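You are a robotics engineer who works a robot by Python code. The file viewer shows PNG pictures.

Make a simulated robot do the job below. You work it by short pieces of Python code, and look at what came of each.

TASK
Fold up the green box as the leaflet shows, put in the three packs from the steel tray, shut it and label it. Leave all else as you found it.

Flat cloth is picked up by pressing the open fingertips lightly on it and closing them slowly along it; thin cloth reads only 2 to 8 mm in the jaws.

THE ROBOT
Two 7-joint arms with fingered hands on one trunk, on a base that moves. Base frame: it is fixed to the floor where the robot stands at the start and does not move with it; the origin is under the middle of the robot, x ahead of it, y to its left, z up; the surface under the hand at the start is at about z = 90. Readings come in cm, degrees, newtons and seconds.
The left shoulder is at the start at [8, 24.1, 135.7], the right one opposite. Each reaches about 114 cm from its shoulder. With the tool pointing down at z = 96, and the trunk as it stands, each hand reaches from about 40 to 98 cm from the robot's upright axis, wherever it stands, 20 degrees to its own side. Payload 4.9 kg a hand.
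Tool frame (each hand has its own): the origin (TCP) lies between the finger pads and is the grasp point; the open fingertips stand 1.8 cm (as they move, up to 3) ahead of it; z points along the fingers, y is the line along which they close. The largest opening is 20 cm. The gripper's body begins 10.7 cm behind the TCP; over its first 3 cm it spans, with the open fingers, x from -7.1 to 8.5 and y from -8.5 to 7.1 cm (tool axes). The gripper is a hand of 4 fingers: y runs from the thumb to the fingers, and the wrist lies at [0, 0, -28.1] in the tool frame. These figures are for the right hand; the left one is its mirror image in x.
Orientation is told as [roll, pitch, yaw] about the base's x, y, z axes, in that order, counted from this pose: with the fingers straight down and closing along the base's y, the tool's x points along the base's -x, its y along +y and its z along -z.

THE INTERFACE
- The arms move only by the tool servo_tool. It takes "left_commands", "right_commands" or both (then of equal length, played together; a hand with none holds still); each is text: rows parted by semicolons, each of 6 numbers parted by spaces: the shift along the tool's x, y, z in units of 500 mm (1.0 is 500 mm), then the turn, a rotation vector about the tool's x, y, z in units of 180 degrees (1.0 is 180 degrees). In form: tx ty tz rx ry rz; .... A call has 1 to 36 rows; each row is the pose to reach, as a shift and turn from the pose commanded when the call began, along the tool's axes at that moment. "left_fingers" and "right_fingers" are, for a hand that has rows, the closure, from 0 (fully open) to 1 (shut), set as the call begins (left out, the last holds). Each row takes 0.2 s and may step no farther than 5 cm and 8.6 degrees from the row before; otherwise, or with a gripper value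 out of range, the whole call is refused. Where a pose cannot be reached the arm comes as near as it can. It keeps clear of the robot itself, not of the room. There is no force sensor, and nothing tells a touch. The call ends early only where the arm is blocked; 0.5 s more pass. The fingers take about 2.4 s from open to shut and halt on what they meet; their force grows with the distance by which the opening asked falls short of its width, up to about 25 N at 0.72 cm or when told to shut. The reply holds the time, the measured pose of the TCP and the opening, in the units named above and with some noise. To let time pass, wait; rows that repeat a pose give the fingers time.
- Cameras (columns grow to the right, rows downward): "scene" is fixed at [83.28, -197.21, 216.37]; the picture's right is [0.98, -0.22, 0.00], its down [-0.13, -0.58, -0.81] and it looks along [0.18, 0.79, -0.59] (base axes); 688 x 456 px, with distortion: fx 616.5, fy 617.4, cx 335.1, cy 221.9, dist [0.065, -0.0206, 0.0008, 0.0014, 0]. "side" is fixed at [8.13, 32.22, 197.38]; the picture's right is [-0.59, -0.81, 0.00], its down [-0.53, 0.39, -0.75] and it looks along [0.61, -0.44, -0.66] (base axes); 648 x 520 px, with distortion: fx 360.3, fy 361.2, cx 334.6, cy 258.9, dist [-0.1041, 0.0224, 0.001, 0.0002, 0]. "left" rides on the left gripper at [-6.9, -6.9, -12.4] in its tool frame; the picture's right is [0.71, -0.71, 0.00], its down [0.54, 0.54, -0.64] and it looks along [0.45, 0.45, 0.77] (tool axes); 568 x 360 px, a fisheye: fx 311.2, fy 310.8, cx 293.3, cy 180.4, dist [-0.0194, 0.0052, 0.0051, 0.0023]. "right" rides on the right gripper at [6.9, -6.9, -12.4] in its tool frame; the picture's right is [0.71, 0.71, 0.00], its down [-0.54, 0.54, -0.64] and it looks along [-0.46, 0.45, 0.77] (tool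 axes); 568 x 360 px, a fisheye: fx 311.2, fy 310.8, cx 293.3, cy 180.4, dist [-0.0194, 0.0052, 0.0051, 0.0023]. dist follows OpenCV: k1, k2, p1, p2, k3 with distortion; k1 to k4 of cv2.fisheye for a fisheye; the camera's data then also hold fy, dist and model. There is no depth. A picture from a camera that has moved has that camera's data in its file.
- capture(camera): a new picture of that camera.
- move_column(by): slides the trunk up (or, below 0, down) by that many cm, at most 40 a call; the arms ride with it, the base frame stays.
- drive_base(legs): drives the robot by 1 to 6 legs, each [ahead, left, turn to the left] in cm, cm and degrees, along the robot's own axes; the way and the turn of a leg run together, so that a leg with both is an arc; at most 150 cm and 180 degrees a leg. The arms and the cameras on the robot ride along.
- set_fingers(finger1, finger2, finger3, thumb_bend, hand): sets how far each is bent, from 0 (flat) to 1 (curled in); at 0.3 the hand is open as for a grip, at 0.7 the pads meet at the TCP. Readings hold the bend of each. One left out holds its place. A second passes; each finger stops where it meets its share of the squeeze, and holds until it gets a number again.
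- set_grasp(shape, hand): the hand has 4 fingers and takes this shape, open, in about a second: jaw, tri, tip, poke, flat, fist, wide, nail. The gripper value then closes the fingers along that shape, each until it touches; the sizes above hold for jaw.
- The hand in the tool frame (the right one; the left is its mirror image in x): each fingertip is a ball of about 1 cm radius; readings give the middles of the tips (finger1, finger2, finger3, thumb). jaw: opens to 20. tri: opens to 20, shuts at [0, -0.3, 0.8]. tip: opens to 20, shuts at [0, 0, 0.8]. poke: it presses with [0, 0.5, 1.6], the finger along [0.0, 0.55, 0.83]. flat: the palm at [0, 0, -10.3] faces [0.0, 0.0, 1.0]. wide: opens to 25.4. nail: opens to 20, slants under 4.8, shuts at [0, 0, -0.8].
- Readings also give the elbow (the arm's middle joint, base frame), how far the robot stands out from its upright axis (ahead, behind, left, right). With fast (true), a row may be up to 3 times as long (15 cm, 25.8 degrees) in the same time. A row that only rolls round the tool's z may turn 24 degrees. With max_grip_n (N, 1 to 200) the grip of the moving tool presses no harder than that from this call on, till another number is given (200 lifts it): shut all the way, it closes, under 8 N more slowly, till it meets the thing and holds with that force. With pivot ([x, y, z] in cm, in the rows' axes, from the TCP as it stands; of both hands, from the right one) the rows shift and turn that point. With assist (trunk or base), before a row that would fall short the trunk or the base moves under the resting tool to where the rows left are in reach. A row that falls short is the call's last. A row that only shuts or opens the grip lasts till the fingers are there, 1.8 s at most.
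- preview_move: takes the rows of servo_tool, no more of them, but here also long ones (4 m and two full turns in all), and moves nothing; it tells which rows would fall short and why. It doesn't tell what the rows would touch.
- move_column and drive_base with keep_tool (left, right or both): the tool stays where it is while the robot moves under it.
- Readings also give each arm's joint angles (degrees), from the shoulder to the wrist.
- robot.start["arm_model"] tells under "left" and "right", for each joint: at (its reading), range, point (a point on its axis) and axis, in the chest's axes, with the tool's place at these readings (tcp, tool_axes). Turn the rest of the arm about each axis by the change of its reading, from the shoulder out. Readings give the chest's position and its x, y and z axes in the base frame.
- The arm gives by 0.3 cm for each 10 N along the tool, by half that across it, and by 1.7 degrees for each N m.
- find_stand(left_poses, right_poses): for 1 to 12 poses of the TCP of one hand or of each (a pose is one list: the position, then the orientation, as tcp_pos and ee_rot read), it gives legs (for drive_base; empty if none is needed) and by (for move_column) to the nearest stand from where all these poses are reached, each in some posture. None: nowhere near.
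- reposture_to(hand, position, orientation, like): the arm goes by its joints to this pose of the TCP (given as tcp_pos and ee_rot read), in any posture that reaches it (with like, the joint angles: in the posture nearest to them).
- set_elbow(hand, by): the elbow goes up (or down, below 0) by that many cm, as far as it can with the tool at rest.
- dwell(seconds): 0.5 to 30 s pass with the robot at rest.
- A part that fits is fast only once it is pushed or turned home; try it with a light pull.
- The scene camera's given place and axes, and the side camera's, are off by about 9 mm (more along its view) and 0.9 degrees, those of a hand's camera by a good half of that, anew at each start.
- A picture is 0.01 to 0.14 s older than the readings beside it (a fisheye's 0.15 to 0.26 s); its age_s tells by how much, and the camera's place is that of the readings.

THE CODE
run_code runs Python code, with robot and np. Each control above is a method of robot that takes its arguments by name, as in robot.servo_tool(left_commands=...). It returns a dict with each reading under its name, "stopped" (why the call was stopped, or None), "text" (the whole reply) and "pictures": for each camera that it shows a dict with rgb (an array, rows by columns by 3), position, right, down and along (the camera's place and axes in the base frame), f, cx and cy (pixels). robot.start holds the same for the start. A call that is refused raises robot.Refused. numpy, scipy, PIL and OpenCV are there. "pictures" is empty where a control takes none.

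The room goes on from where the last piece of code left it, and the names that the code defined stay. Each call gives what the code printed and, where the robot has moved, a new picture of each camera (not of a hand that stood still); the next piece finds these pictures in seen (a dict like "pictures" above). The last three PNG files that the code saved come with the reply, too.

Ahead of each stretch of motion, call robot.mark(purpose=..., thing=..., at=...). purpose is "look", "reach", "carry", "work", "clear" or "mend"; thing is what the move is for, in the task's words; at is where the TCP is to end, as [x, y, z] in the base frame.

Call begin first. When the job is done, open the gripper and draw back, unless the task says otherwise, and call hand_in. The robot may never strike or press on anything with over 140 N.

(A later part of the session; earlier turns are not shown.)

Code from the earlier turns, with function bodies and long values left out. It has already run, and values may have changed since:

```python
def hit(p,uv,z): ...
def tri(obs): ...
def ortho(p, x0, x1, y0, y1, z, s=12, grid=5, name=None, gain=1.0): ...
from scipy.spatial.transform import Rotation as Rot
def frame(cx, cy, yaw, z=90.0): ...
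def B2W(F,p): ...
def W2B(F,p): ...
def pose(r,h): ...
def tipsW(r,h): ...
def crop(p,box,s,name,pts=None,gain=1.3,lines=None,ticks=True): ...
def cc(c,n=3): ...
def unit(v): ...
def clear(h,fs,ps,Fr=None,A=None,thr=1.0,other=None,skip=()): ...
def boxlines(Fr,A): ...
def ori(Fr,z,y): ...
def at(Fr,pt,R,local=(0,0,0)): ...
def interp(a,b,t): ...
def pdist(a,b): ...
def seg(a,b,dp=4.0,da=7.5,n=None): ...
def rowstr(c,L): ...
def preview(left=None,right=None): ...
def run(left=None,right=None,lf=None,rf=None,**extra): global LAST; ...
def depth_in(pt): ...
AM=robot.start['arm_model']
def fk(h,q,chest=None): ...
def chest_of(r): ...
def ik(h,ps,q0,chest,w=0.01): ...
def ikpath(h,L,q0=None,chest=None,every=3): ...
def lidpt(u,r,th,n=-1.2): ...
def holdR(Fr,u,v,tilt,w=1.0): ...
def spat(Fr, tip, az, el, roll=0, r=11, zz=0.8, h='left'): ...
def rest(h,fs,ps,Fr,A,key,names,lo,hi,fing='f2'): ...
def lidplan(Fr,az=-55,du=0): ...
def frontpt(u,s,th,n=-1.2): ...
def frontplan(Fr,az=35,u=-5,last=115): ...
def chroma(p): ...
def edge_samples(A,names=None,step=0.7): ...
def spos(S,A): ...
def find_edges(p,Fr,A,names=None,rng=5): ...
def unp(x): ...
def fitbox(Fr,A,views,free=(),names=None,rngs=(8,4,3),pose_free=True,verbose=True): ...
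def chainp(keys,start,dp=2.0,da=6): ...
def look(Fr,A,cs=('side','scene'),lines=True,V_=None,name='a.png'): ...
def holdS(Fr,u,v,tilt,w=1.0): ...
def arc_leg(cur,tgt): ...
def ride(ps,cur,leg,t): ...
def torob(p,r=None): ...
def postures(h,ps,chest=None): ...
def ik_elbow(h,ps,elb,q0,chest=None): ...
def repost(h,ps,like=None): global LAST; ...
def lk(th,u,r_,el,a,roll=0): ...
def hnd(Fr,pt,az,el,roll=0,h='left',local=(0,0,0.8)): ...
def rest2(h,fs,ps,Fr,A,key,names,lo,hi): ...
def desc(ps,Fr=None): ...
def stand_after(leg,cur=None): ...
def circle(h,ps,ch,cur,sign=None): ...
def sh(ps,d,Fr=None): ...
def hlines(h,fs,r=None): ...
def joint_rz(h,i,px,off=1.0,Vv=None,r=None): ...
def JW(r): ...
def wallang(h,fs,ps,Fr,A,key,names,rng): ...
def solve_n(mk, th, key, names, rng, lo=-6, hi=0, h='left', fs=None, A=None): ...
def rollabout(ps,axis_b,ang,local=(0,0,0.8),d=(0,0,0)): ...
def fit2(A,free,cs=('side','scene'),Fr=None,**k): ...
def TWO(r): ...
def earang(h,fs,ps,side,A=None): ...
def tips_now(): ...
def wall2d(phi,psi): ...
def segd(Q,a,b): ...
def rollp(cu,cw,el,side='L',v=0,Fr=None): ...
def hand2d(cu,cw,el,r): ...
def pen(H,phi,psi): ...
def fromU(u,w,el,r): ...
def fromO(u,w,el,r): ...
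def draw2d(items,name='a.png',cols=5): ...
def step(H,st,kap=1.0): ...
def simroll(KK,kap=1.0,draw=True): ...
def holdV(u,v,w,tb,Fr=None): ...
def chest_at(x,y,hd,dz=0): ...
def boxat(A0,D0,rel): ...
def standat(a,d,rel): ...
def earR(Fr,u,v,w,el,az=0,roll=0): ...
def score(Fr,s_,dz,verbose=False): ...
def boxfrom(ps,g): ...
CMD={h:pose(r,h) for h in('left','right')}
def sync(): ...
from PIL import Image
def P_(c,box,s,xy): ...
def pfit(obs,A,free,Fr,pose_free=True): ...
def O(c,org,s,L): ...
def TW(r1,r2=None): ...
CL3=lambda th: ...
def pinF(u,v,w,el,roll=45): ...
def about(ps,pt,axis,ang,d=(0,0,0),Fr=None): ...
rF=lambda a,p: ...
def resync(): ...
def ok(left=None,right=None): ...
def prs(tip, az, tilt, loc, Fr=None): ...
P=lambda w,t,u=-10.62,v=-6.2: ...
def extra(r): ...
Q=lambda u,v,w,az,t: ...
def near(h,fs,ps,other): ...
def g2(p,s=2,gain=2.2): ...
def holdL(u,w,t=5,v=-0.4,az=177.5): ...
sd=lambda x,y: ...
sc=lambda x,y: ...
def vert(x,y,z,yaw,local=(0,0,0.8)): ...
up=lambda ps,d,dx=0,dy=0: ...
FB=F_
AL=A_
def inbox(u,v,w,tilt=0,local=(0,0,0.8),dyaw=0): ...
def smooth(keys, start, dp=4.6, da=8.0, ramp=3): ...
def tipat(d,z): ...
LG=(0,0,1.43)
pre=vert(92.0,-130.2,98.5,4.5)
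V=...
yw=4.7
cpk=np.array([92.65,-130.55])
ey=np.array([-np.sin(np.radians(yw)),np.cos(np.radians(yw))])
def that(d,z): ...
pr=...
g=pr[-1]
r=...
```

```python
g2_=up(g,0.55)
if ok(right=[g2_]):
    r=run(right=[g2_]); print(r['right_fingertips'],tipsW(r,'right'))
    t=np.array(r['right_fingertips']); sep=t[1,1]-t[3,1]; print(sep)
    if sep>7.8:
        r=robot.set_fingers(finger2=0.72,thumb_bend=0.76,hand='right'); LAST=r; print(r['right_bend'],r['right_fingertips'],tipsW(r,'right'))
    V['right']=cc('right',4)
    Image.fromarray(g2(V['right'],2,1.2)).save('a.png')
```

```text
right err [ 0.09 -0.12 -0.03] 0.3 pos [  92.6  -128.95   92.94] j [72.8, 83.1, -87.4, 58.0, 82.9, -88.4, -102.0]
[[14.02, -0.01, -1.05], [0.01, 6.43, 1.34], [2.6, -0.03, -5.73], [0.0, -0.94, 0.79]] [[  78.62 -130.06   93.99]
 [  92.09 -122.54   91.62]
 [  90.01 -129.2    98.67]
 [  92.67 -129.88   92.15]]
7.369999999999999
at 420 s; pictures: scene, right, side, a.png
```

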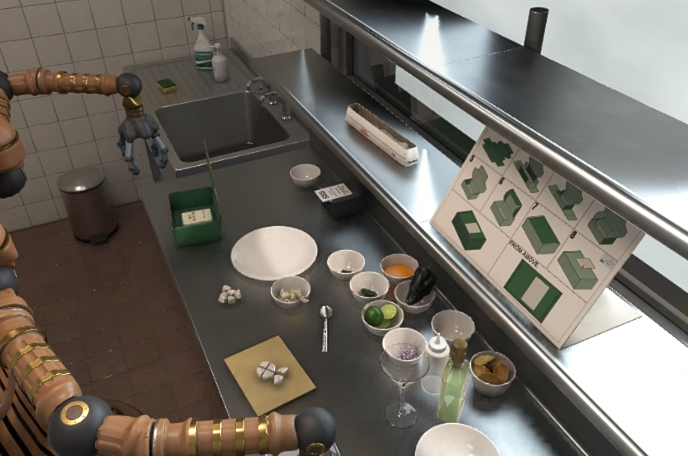

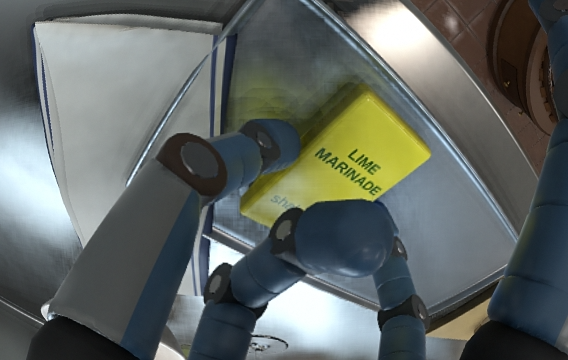

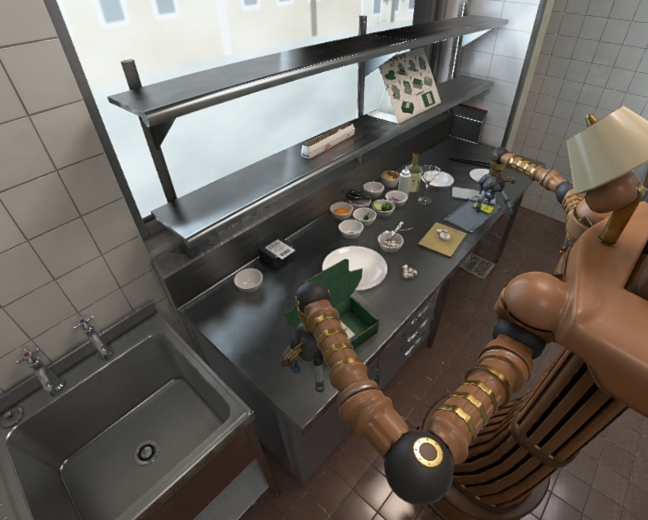

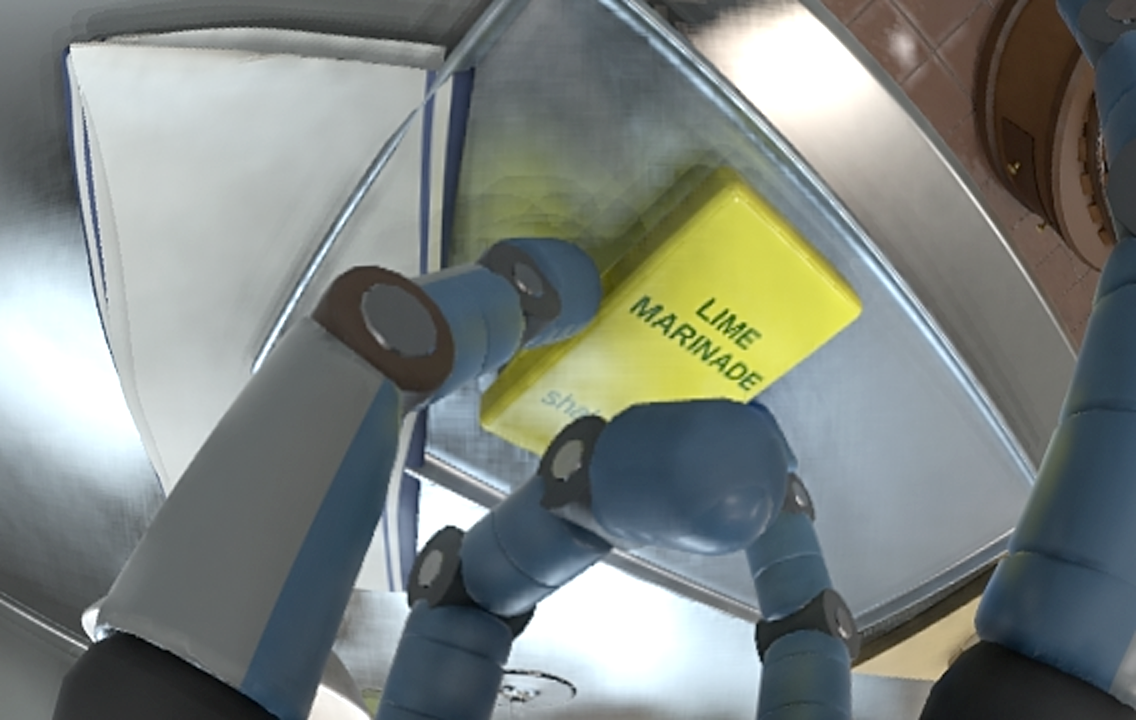

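```python
robot.mark(purpose='carry',thing='yellow pack into the green box',at=list(map(float,B2W(FB,[2,0.6,5.2]))))
pr=[up(g,1.1),up(g,2.0),up(g,3.4)]
if ok(right=pr):
    r=run(right=pr); print(r['right_bend'],r['right_fingertips'])
    V['right']=cc('right',4)
    Image.fromarray(g2(V['right'],2,1.2)).save('a.png')
```

```text
right err [ 0.1   0.05 -0.15] 0.2 pos [  92.61 -128.78   95.67] j [73.2, 84.6, -86.0, 59.1, 83.4, -90.5, -101.4]
[0.02, 0.46, 1.0, 0.74] [[14.02, -0.01, -1.05], [0.04, 6.68, 1.41], [2.6, -0.03, -5.73], [0.01, -0.63, 0.63]]
at 421 s; pictures: scene, right, side, a.png
```

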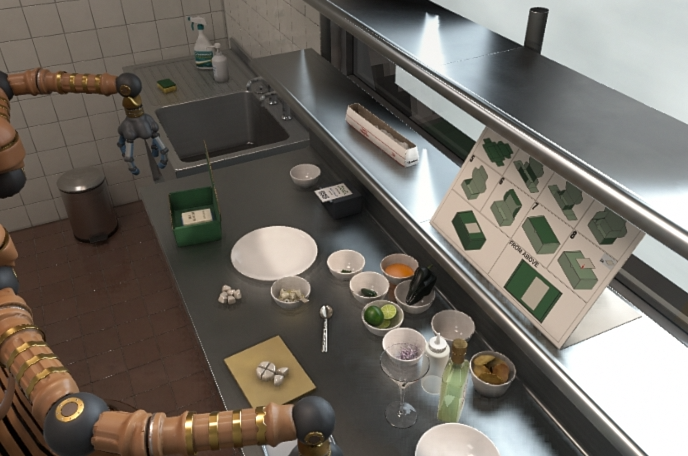

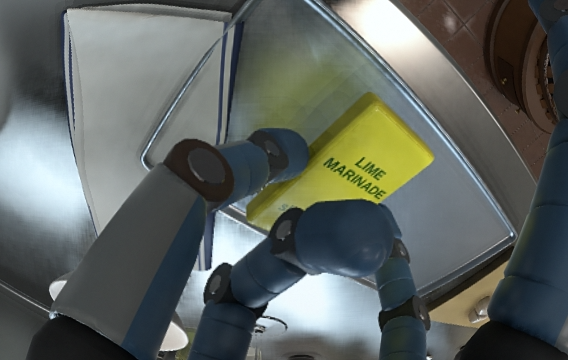

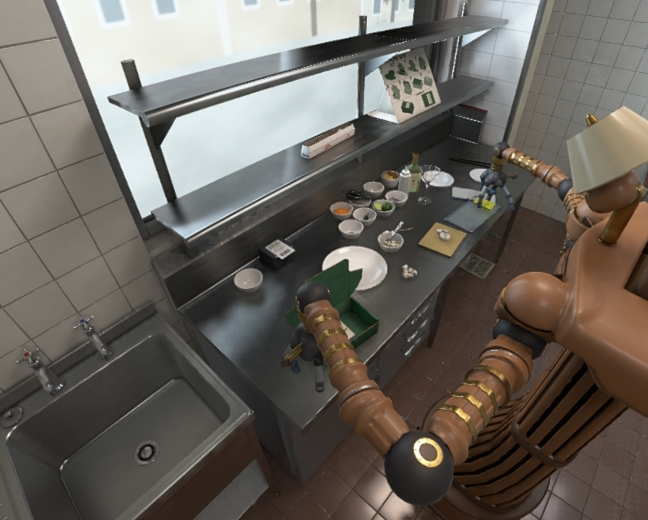

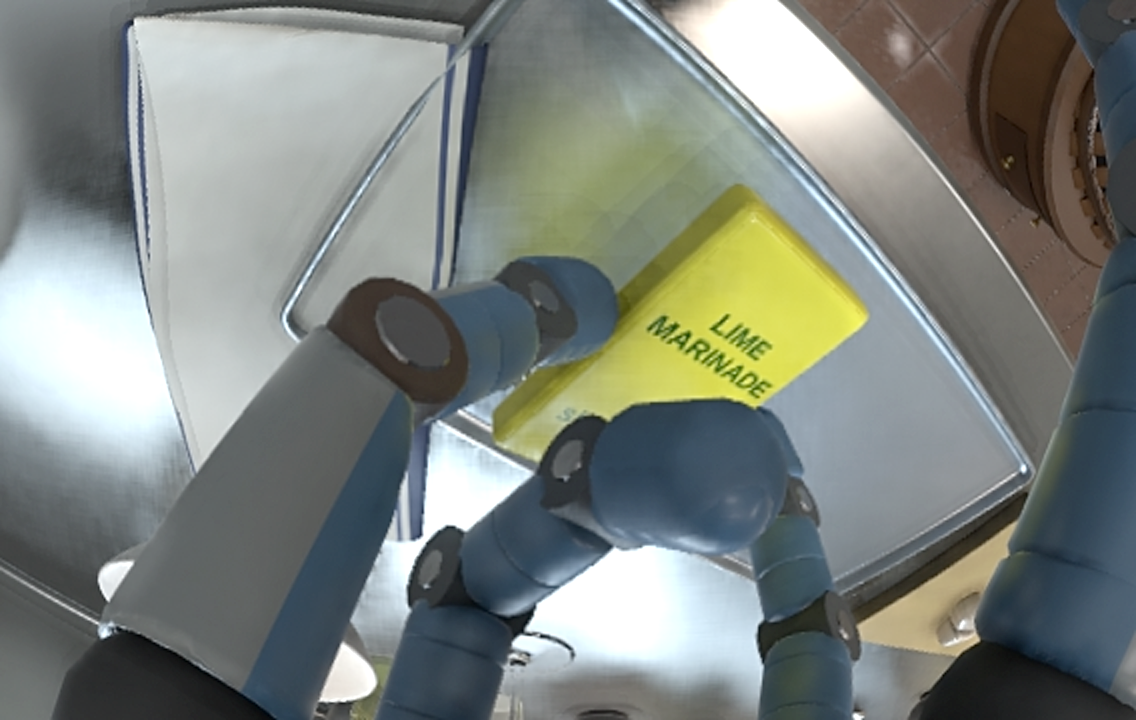

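```python
LG=(0,3.03,1.02)
def inbox2(u,v,w,tilt,ru,local):
    R=Rot.from_rotvec(FB['R'][:,1]*np.radians(ru)).as_matrix()@inbox(0,0,0,tilt)[1]; p=B2W(FB,[u,v,w]); return (p-R@np.array(local),R)
t_=inbox2(-0.7,0.6,4.15,3,6,LG); print(W2B(FB,t_[0]+np.array([[0.04,6.68,1.41],[0.01,-0.63,0.63]])@t_[1].T))
pr=smooth([vert(91.5,-124,101.0,4.5),vert(86,-95,103.5,4.3),vert(76.5,-60,104,4),inbox2(15,-1.8,12.6,0,2,LG),inbox2(0.2,-0.6,11.8,1.5,5,LG),inbox2(-0.7,0.2,8.3,2.5,6,LG),inbox2(-0.7,0.6,5.6,3,6,LG)],CMD['right'],4.4)+[inbox2(-0.7,0.6,4.65,3,6,LG),t_]
print(len(pr),[c_ for c_ in [clear('right',[(14,-1.05,-26),JW(6),JW(1.2),JW(1.2)],p,FB,AL,0.3) for p in pr] if c_])
if ok(right=pr[:36]):
    r=run(right=pr); print(r['right_bend'],r['right_fingertips'],W2B(FB,tipsW(r,'right')))
    V={c:cc(c,4) for c in('side','scene','left','right')}
    crop(V['right'],(0,0,568,360),2.3,'a.png',gain=1.6)
```

```text
[[-4.37  0.58  4.14]
 [ 2.98  0.57  4.15]]
34 []
right err [0.16 0.02 0.07] 0.3 pos [ 72.44 -17.98  95.22] j [-10.6, 86.0, -90.4, 77.4, 82.9, -82.4, 2.3]
[0.02, 0.46, 1.0, 0.75] [[14.02, -0.01, -1.05], [0.04, 6.68, 1.41], [2.6, -0.03, -5.73], [0.01, -0.63, 0.63]] [[  2.45 -13.35   5.28]
 [ -4.38   0.74   4.24]
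 [  3.04  -2.17  10.48]
 [  2.97   0.73   4.23]]
at 429 s; pictures: scene, right, side, a.png
```

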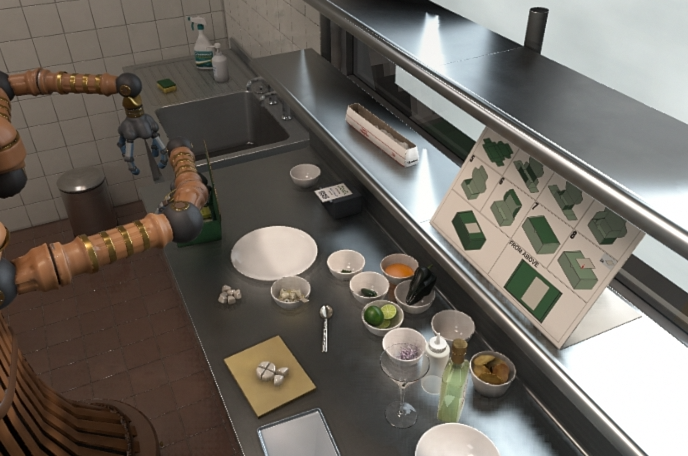

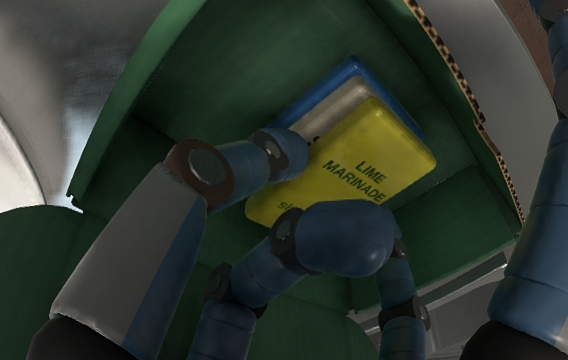

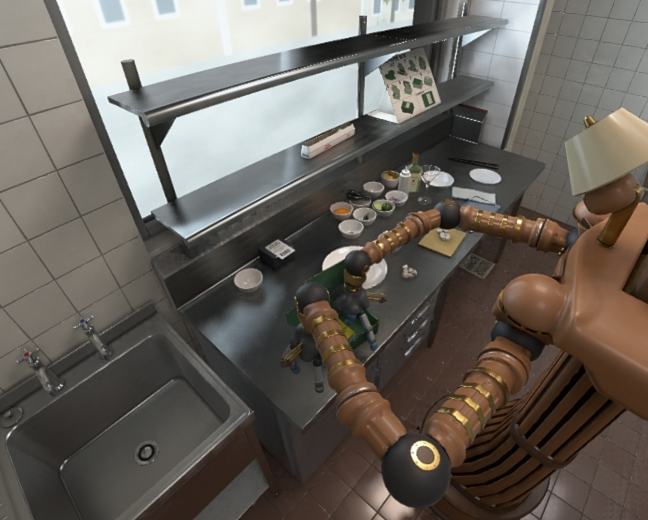

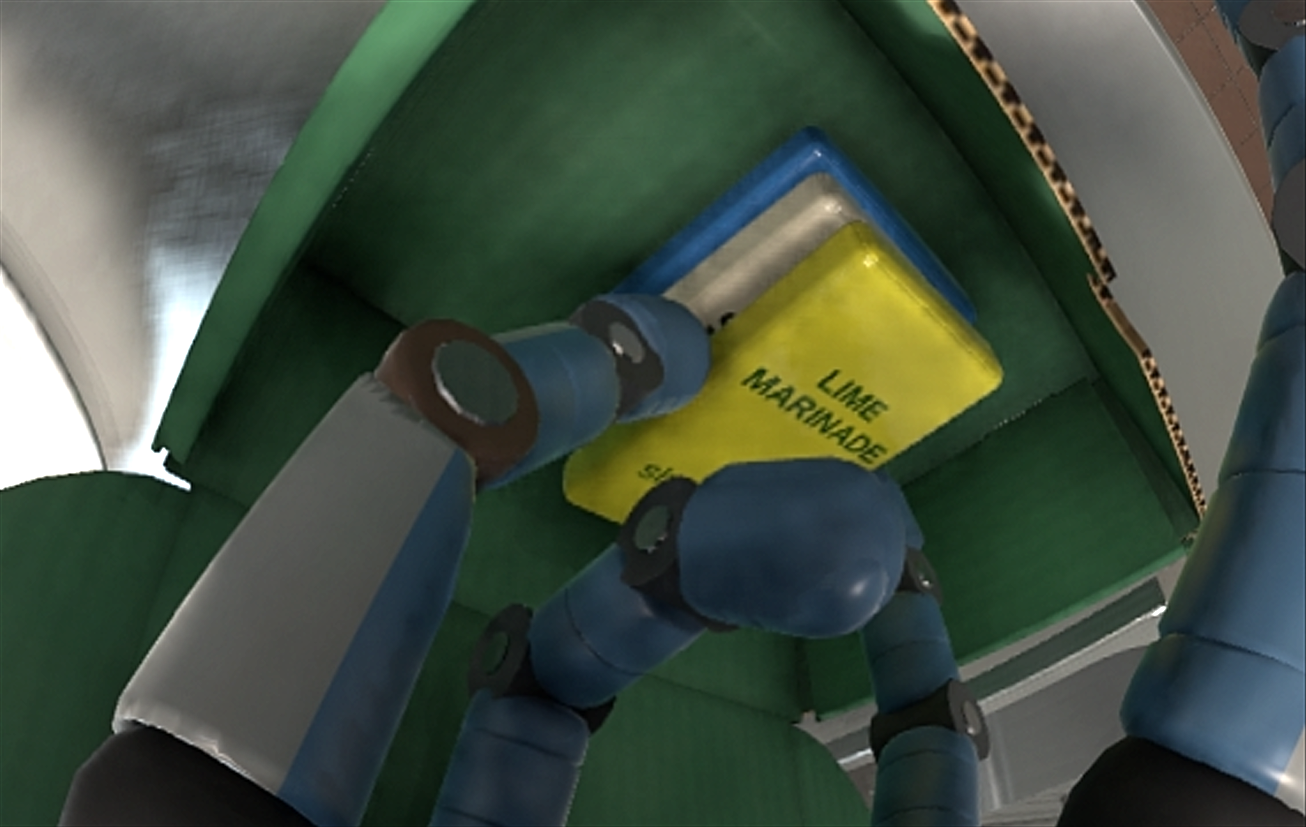

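```python
robot.mark(purpose='clear',thing='yellow pack',at=list(map(float,B2W(FB,[3,-1,12]))))
r=robot.set_fingers(finger2=0.44,thumb_bend=0.62,hand='right'); LAST=r; print(r['right_bend'],r['right_fingertips'])
V={c:cc(c,8) for c in('side','scene','left','right')}
F_,A_=fit2(AL,('lid',),rngs=(3,2))
crop(V['right'],(0,0,568,360),2,'a.png',gain=1.6)
a=crop(V['side'],(240,220,320,290),10,None,gain=1.3); b=crop(V['scene'],(300,165,380,235),10,None,gain=1.3)
Image.fromarray(np.hstack([a,b])).save('b.png')
crop(V['scene'],(420,115,660,355),5,'c.png',gain=1.1)
```

```text
[0.02, 0.42, 1.0, 0.67] [[14.02, -0.01, -1.05], [0.01, 7.91, 1.17], [2.6, -0.03, -5.73], [0.05, -2.41, 1.17]]
fit [151, 185] med 0.68 [ 72.03 -15.99   1.72] {'lid': np.float64(8.7)}
at 430 s; pictures: scene, side, a.png, b.png, c.png
```

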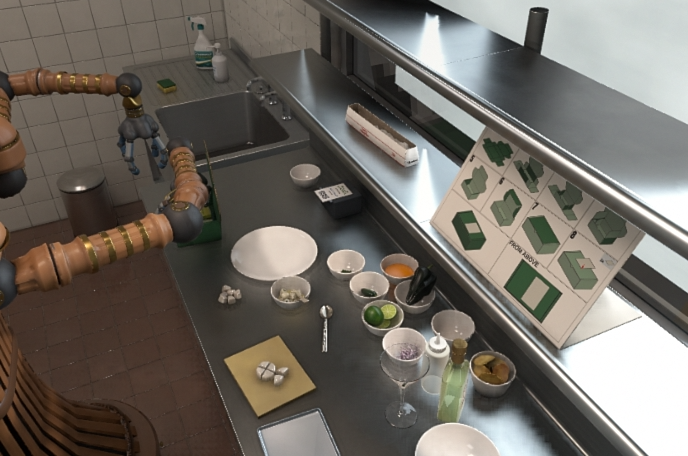

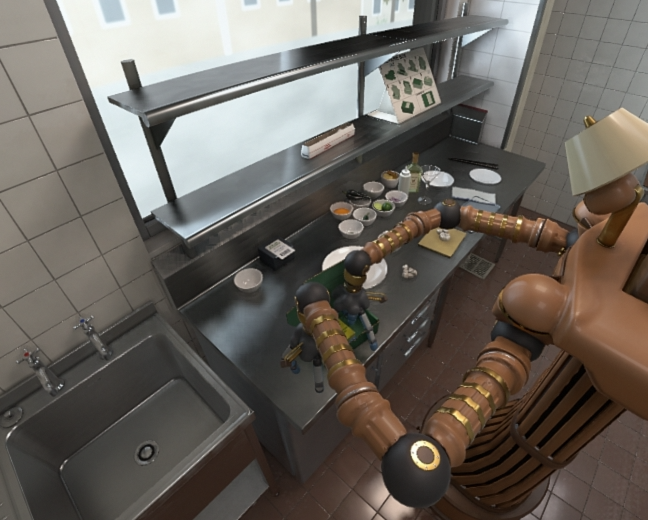

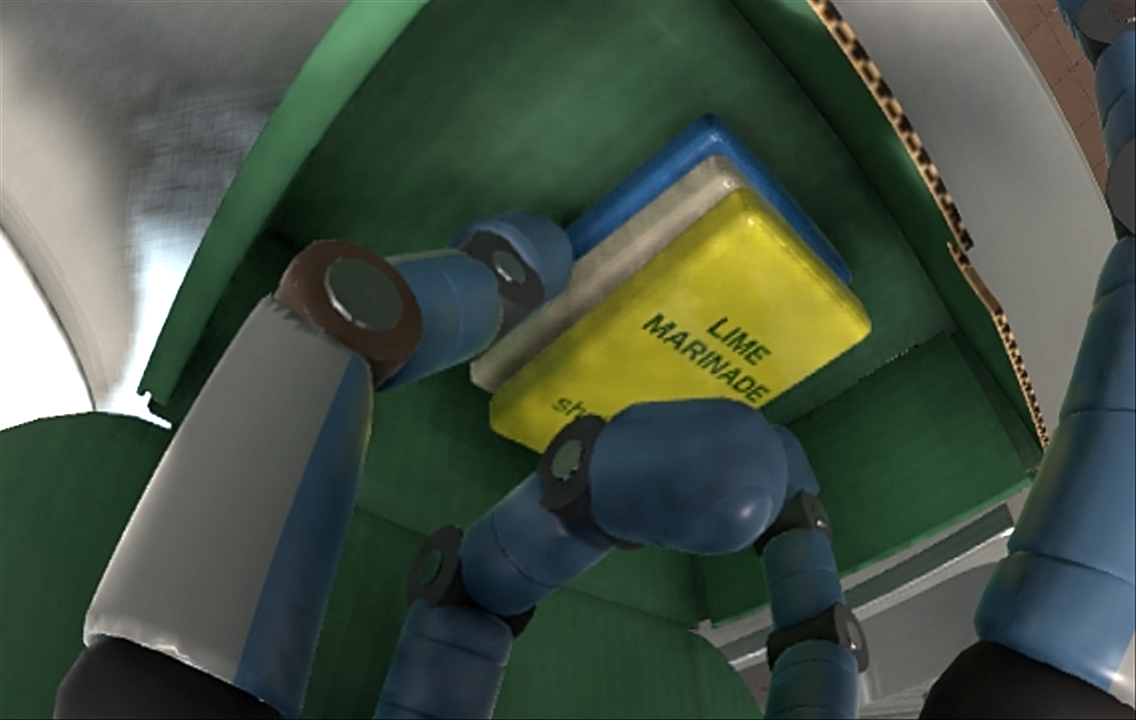

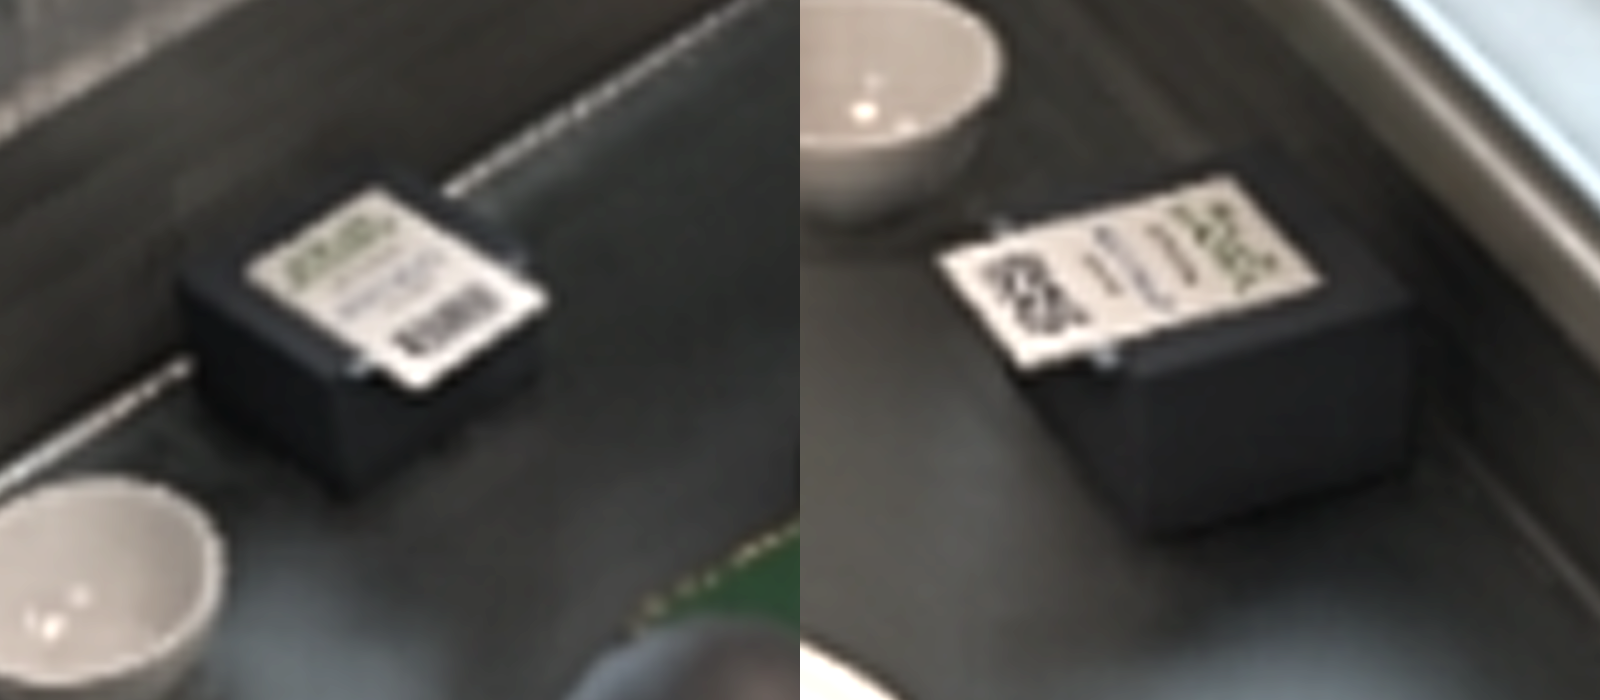

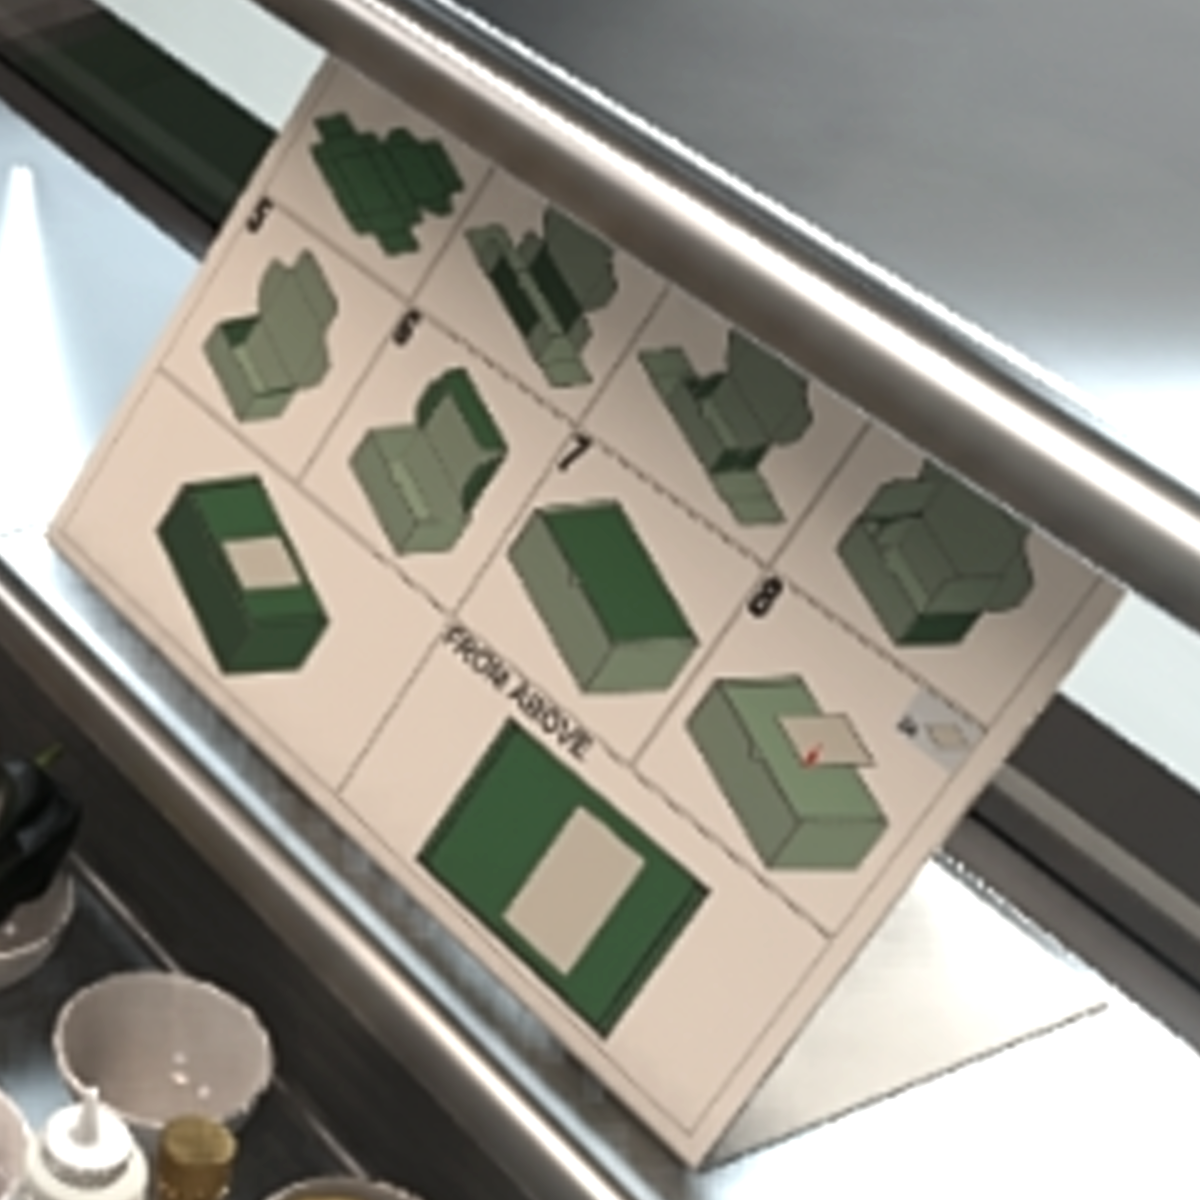

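```python
sd=lambda x,y:(240+x/10,220+y/10); sc=lambda x,y:(300+(x-800)/10,165+y/10)
LB=[]
for a,b in[((415,393),(935,258)),((552,298),(1020,373)),((377,187),(1325,283)),((243,270),(1230,172))]:
    X,e=tri([(V['side'],sd(*a)),(V['scene'],sc(*b))]); LB.append(X); print(X,np.round(e,1).tolist())
LB=np.array(LB); print([round(np.linalg.norm(LB[i]-LB[(i+1)%4]),2) for i in range(4)], np.degrees(np.arctan2(*( (LB[2]+LB[3]-LB[0]-LB[1])[[1,0]]))))
print('peel ends',tri([(V['side'],sd(360,365)),(V['scene'],sc(1000,228))]),tri([(V['side'],sd(517,262)),(V['scene'],sc(1103,355))]))
print('holder bottom',hit(V['side'],sd(345,497),90.13),hit(V['scene'],sc(1150,540),90.13),hit(V['scene'],sc(1408,472),90.13))
print('holder top',hit(V['side'],sd(335,380),96.5),hit(V['scene'],sc(1135,360),96.5),hit(V['scene'],sc(1410,295),96.5))
# shelves
crop(V['side'],(130,90,400,330),4,'a.png',gain=1.2)
ortho(V['side'],100,140,-40,10,LB[:,2].mean(),s=20,grid=5,name='b.png')
```

```text
[113.58 -16.06  97.35] [[-0.0, -0.0], [-0.1, 0.0]]
[115.1  -23.89  97.45] [[0.2, 0.2], [0.2, -0.2]]
[126.44 -21.58  97.69] [[0.0, -0.0], [-0.0, 0.0]]
[124.83 -13.91  97.79] [[-0.1, -0.1], [-0.1, 0.1]]
[np.float64(7.98), np.float64(11.57), np.float64(7.84), np.float64(11.46)] 11.155823087684622
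peel ends (array([116.21, -14.98,  97.58]), [array([0.1, 0.1]), array([ 0.1, -0.1])]) (array([118.01, -23.86,  97.63]), [array([0.1, 0.1]), array([ 0.1, -0.1])])
holder bottom [[117.07 -13.65  90.13]] [[119.28 -24.77  90.13]] [[129.11 -23.02  90.13]]
holder top [[117.26 -14.16  96.5 ]] [[119.31 -22.86  96.5 ]] [[129.6  -21.32  96.5 ]]
at 430 s; pictures: a.png, b.png
```

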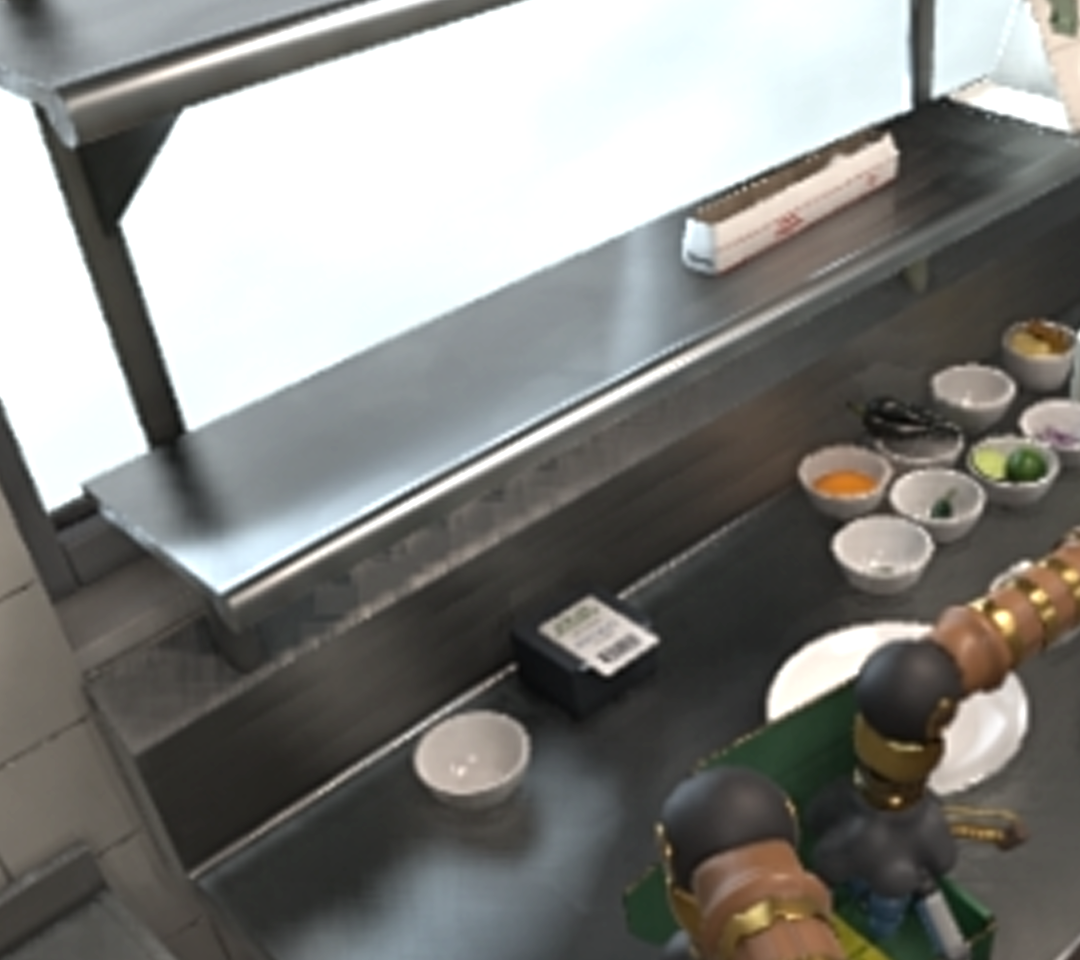

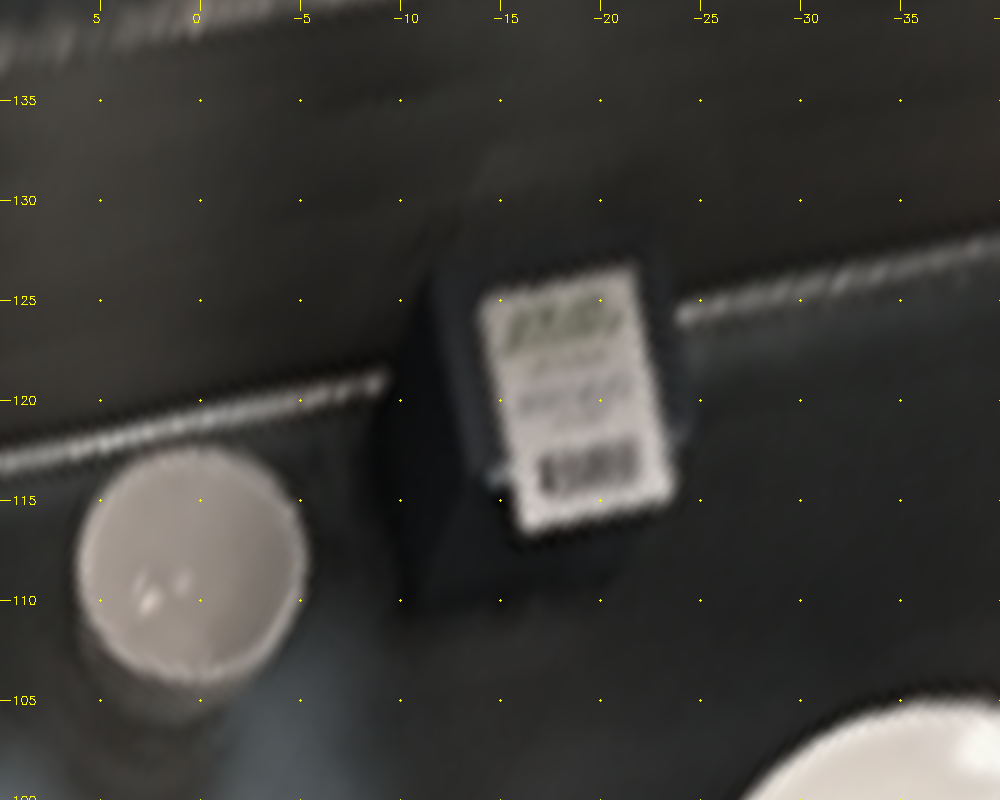

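```python
FB=frame(71.65,-15.62,3.4,90.3); AL={**AL,'F':85,'B':84.5,'lid':7.3,'oR':90,'iR':180,'eFR':90,'eBR':90}
HG=np.array([0,7.1+7.3*np.cos(np.radians(84.5)),7.3*np.sin(np.radians(84.5))])
def camR(h,z,c):
    z=unit(np.array(z,float)); c=np.array(c,float); c=unit(c-z*(c@z)); m=np.cross(z,c)
    x,y=((c+m),(m-c)) if h=='right' else ((m-c),(-c-m)); return np.column_stack([x/2**.5,y/2**.5,z])
def bpose(Fr,p,Rb,local=(0,0,0.8)):
    R=Fr['R']@Rb; return (B2W(Fr,p)-R@np.array(local,float),R)
def flap(h,th,dl,b=0,e=4.0,o=9.5,al=18,Fr=None,H=None,dn=0):
    s=1 if h=='right' else -1; t,d,a=np.radians([th,dl,al]); H=HG if H is None else H
    oh=np.array([0,-np.sin(t),np.cos(t)]); n=np.array([0,-np.cos(t),-np.sin(t)]); U=np.array([1.,0,0]); eh=s*np.cos(d)*U+np.sin(d)*n
    z=-(np.cos(a)*oh+np.sin(a)*eh); p=H+s*10.1*U+(o-dn)*oh+e*eh-b*z
    return bpose(Fr or FB,p,camR(h,z,np.cos(a)*eh-np.sin(a)*oh))
def Aof(th,dl,ph=0,B=84.5): return {**AL,'B':B,'lid':th+90-B,'dL':dl,'dR':dl,'tk':ph}
for th,dl in[(2,0),(2,45),(2,93),(20,93),(48,93)]:
    print(th,dl,clear('right',[JW(1.5)]*4,flap('right',th,dl),FB,Aof(th,dl),1.5,other=('left',[JW(1.5)]*4,flap('left',th,dl)),skip=('dR',)))
def tuckp(th,ph,rho,off,el,u=0,h='right',Fr=None,H=None,local=(0,0,0.8),cam=(1,0,0)):
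    t,f,e=np.radians([th,th+ph,el]); H=HG if H is None else H
    d1=np.array([0,-np.sin(t),np.cos(t)]); d2=np.array([0,-np.sin(f),np.cos(f)]); n2=np.array([0,np.cos(f),np.sin(f)])
    return bpose(Fr or FB,H+13.75*d1+rho*d2+off*n2+[u,0,0],camR(h,[0,np.cos(e),-np.sin(e)],cam),local)
def hingep(u,el,dv=0.6,dw=1.0):
    e=np.radians(el); return bpose(FB,HG+[u,dv,dw],camR('left',[np.cos(e),0,-np.sin(e)],[-1,0,0]))
FLB=frame(114.35,-19.98,11.2,97.5)
def labp(h,v,w,el,Fr=None,u=0,cam=None):
    e=np.radians(el); return bpose(Fr or FLB,[u,v,w],camR(h,[0,np.cos(e),-np.sin(e)],cam or [1 if h=='right' else -1,0,0]))
SR=[flap('right',2,0,5),flap('right',2,0),flap('right',2,45),flap('right',2,93),flap('right',25,93),flap('right',48,93),tuckp(42,0,7.3,0.5,65),tuckp(42,60,6,1,50),tuckp(45,105,3.5,1.2,45),tuckp(69,105,3.2,1.2,42),tuckp(90,0,-3,1,70)]
SL=[flap('left',2,0,5),flap('left',2,0),flap('left',2,45),flap('left',2,93),flap('left',25,93),flap('left',48,93),hingep(-2,60)]
res=[]
for x in(0,4,8,12):
  for y in(-20,):
    for dz in(-14,-7,0,7):
      ch=chest_at(x,y,3.4,dz); out=[]
      for h,S,q in(('right',SR+[labp('right',-4.8,9.5,25,FB),labp('right',1.2,0,25)],[10,85,-80,90,85,-95,0]),('left',SL,[60,95,-90,90,95,-85,-60])):
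        q=np.array(q,float); rg=np.array(AM[h]['range']); es=[]; mm=[]; j4=[]
        for ps in S:
            q,e=ik(h,ps,q,ch); es.append(e); mm.append(np.minimum(q-rg[:,0],rg[:,1]-q).min()); j4.append(q[3])
        out.append((h[0],round(max(es),2),int(np.argmax(es)),round(min(mm)),int(np.argmin(mm)),round(min(j4)),round(max(j4))))
      print(x,y,dz,out)
```

```text
2 0 {}
2 45 {}
2 93 {'lid': (0.93, 'f1m'), 'tk': (0.64, 'f1p')}
20 93 {'lid': (0.93, 'f1m'), 'tk': (0.64, 'f1p')}
48 93 {'F': (1.1, 'f0m'), 'eFR': (1.22, 'f3d'), 'lid': (0.93, 'f1m'), 'tk': (0.64, 'f1p'), 'oR': (0.87, 'f3m'), 'sR': (0.87, 'f3m'), 'iR': (1.08, 'f3d')}
0 -20 -14 [('r', np.float64(0.11), 12, 6, 6, 41, 137), ('l', np.float64(0.07), 6, 5, 6, 77, 137)]
0 -20 -7 [('r', np.float64(0.15), 12, 8, 3, 34, 133), ('l', np.float64(0.07), 6, 11, 6, 76, 134)]
0 -20 0 [('r', np.float64(0.5), 12, 11, 3, 19, 129), ('l', np.float64(0.06), 6, 11, 6, 74, 129)]
0 -20 7 [('r', np.float64(2.61), 12, 11, 12, 13, 126), ('l', np.float64(0.06), 6, 11, 6, 71, 123)]
4 -20 -14 [('r', np.float64(0.06), 12, 3, 3, 57, 142), ('l', np.float64(0.06), 6, 1, 6, 86, 142)]
4 -20 -7 [('r', np.float64(0.07), 12, 5, 3, 52, 138), ('l', np.float64(0.06), 6, 7, 6, 86, 139)]
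4 -20 0 [('r', np.float64(0.08), 12, 7, 3, 44, 133), ('l', np.float64(0.06), 6, 11, 6, 84, 134)]
4 -20 7 [('r', np.float64(0.13), 12, 11, 3, 30, 130), ('l', np.float64(0.06), 6, 10, 6, 80, 127)]
8 -20 -14 [('r', np.float64(0.05), 12, 0, 11, 68, 147), ('l', np.float64(0.32), 5, 0, 6, 94, 147)]
8 -20 -7 [('r', np.float64(0.05), 12, 2, 3, 64, 143), ('l', np.float64(0.06), 6, 3, 5, 94, 144)]
8 -20 0 [('r', np.float64(0.05), 12, 4, 3, 58, 137), ('l', np.float64(0.05), 6, 9, 5, 92, 138)]
8 -20 7 [('r', np.float64(0.06), 12, 8, 3, 49, 135), ('l', np.float64(0.05), 6, 9, 6, 89, 132)]
12 -20 -14 [('r', np.float64(2.52), 5, 0, 3, 78, 147), ('l', np.float64(3.37), 5, 0, 5, 102, 147)]
12 -20 -7 [('r', np.float64(0.07), 5, 0, 3, 74, 147), ('l', np.float64(0.83), 5, 0, 5, 102, 147)]
12 -20 0 [('r', np.float64(0.06), 11, 0, 11, 69, 141), ('l', np.float64(0.05), 6, 5, 5, 100, 142)]
12 -20 7 [('r', np.float64(0.04), 6, 2, 11, 61, 139), ('l', np.float64(0.05), 6, 8, 6, 96, 137)]
at 430 s; pictures: none, as the robot has not moved
```

```python
cur=np.array(LAST['robot x, y, heading']); S2=np.array([2,-20,3.4]); leg=arc_leg(cur,S2); print(leg)
HR=flap('right',2,0,8,al=20); HL=flap('left',2,0,8,al=20)
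ql=np.array(LAST['left_joint angles']); qr=np.array(LAST['right_joint angles'])
for t in(0,0.33,0.66,1):
    st=stand_after([leg[0]*t,leg[1]*t,leg[2]*t]); ch=chest_at(*st,0)
    ql,el_=ik('left',HL,ql,ch); qr,er=ik('right',HR,qr,ch); print(np.round(st),np.round(ql),round(el_,2),np.round(qr),round(er,2))
r1=up(CMD['right'],6.6); l1=up(CMD['left'],6.6)
km=interp(r1,HR,0.5); km=(B2W(FB,[11,-1.0,20]),km[1])
PR=smooth([up(r1,2.5,-0.8,-1),km,(B2W(FB,[17.5,3.5,25.3]),interp(r1,HR,0.85)[1]),HR],r1,4,8)
PL=smooth([HL],l1,3,7)
print(len(PR),len(PL),pdist(r1,HR),pdist(l1,HL))
print([(i,c_) for i,c_ in enumerate([clear('right',[JW(6),JW(5),JW(2),JW(3)],p,FB,AL,1.0) for p in PR]) if c_])
print([(i,c_) for i,c_ in enumerate([clear('left',[JW(6 if i<4 else 3)]*4,p,FB,AL,1.0) for i,p in enumerate(PL)]) if c_])
```

```text
[-12.918622144401489, 39.20225224165037, -4.1]
[ 19. -58.   8.] [  73.   91.  -83.   84.  110.  -92. -126.] 0.02 [ 15.  87. -80.  97.  88. -80. -50.] 0.02
[ 13. -45.   6.] [  66.   91.  -84.   90.  109.  -87. -113.] 0.0 [ 27.  86. -78.  98.  91. -83. -61.] 0.0
[  7. -33.   5.] [  56.   92.  -85.   91.  108.  -83. -102.] 0.0 [ 36.  84. -77.  95.  94. -85. -75.] 0.0
[  2. -20.   3.] [ 44.  93. -86.  86. 106. -79. -93.] 0.0 [ 42.  84. -75.  86.  96. -89. -91.] 0.01
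9 9 (np.float64(21.099893335861598), np.float64(46.950825693164184)) (np.float64(20.716058083483095), np.float64(23.38960995771396))
[(0, {'lid': (0.6, 'f2p'), 'tk': (0.82, 'f2p')}), (1, {'lid': (0.98, 'f2p')})]
[]
at 430 s; pictures: none, as the robot has not moved
```

```python
z0=LAST['chest position'][2]
r=robot.move_column(by=6.6); LAST=r; print(r['stopped'],r['chest position'])
for h in('left','right'): print(h,pose(r,h)[0]-CMD[h][0]); CMD[h]=up(CMD[h],6.6)
sync()
robot.mark(purpose='reach',thing='green box, dust flaps of the lid',at=list(map(float,flap('right',2,0,al=20)[0])))
if ok(left=PL,right=PR):
    r=run(left=PL,right=PR,lf=0.78,rf=0.78,max_grip_n=200); print(r['right_fingertips'])
    r=robot.drive_base(legs=[leg],keep_tool='both'); LAST=r; print(r['stopped'],extra(r),r['robot x, y, heading'])
    for h in('left','right'):
        print(h,pose(r,h)[0]-CMD[h][0],r[h+'_joint angles']); CMD[h]=pose(r,h)
    sync()
    V={c:cc(c,6) for c in('side','scene','left','right')}
    F_,A_=fit2(AL,('lid',),rngs=(3,2))
    a=crop(V['right'],(0,0,568,360),2,None,gain=2,lines=boxlines(F_,A_)); b=crop(V['left'],(0,0,568,360),2,None,gain=2,lines=boxlines(F_,A_))
    Image.fromarray(np.vstack([a,b])).save('b.png')
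    look(F_,A_,name='a.png')
```

```text
None [18.87, -57.61, 134.75]
left [0.09 0.01 6.48]
right [ 0.19 -0.04  6.62]
left cmd-meas [-0.    0.01  0.  ]
right cmd-meas [ 0.1  -0.02  0.04]
left err [-0.09 -0.2   0.11] 0.1 pos [ 77.71   1.69 115.43] j [73.2, 92.9, -83.3, 85.4, 111.8, -91.6, -125.8]
right err [ 0.01 -0.09  0.2 ] 0.2 pos [ 79.84 -32.36 115.52] j [15.3, 89.3, -79.4, 97.4, 90.1, -80.3, -49.2]
[[3.68, -0.04, 0.84], [-0.02, 3.2, 0.81], [-3.13, 0.05, 0.83], [-0.02, -3.21, 0.76]]
None [] [2.02, -20.49, 3.6]
left [ 0.14 -0.42 -0.01] [44.3, 95.1, -86.2, 87.4, 108.2, -78.9, -93.2]
right [ 0.08 -0.27 -0.03] [42.3, 85.8, -75.4, 87.4, 97.9, -88.9, -90.0]
left cmd-meas [-0.06  0.04  0.  ]
right cmd-meas [-0.02  0.03  0.17]
fit [319, 319] med 0.55 [ 71.64 -15.53   3.59] {'lid': np.float64(7.5)}
at 442 s; pictures: scene, right, left, side, b.png, a.png
```

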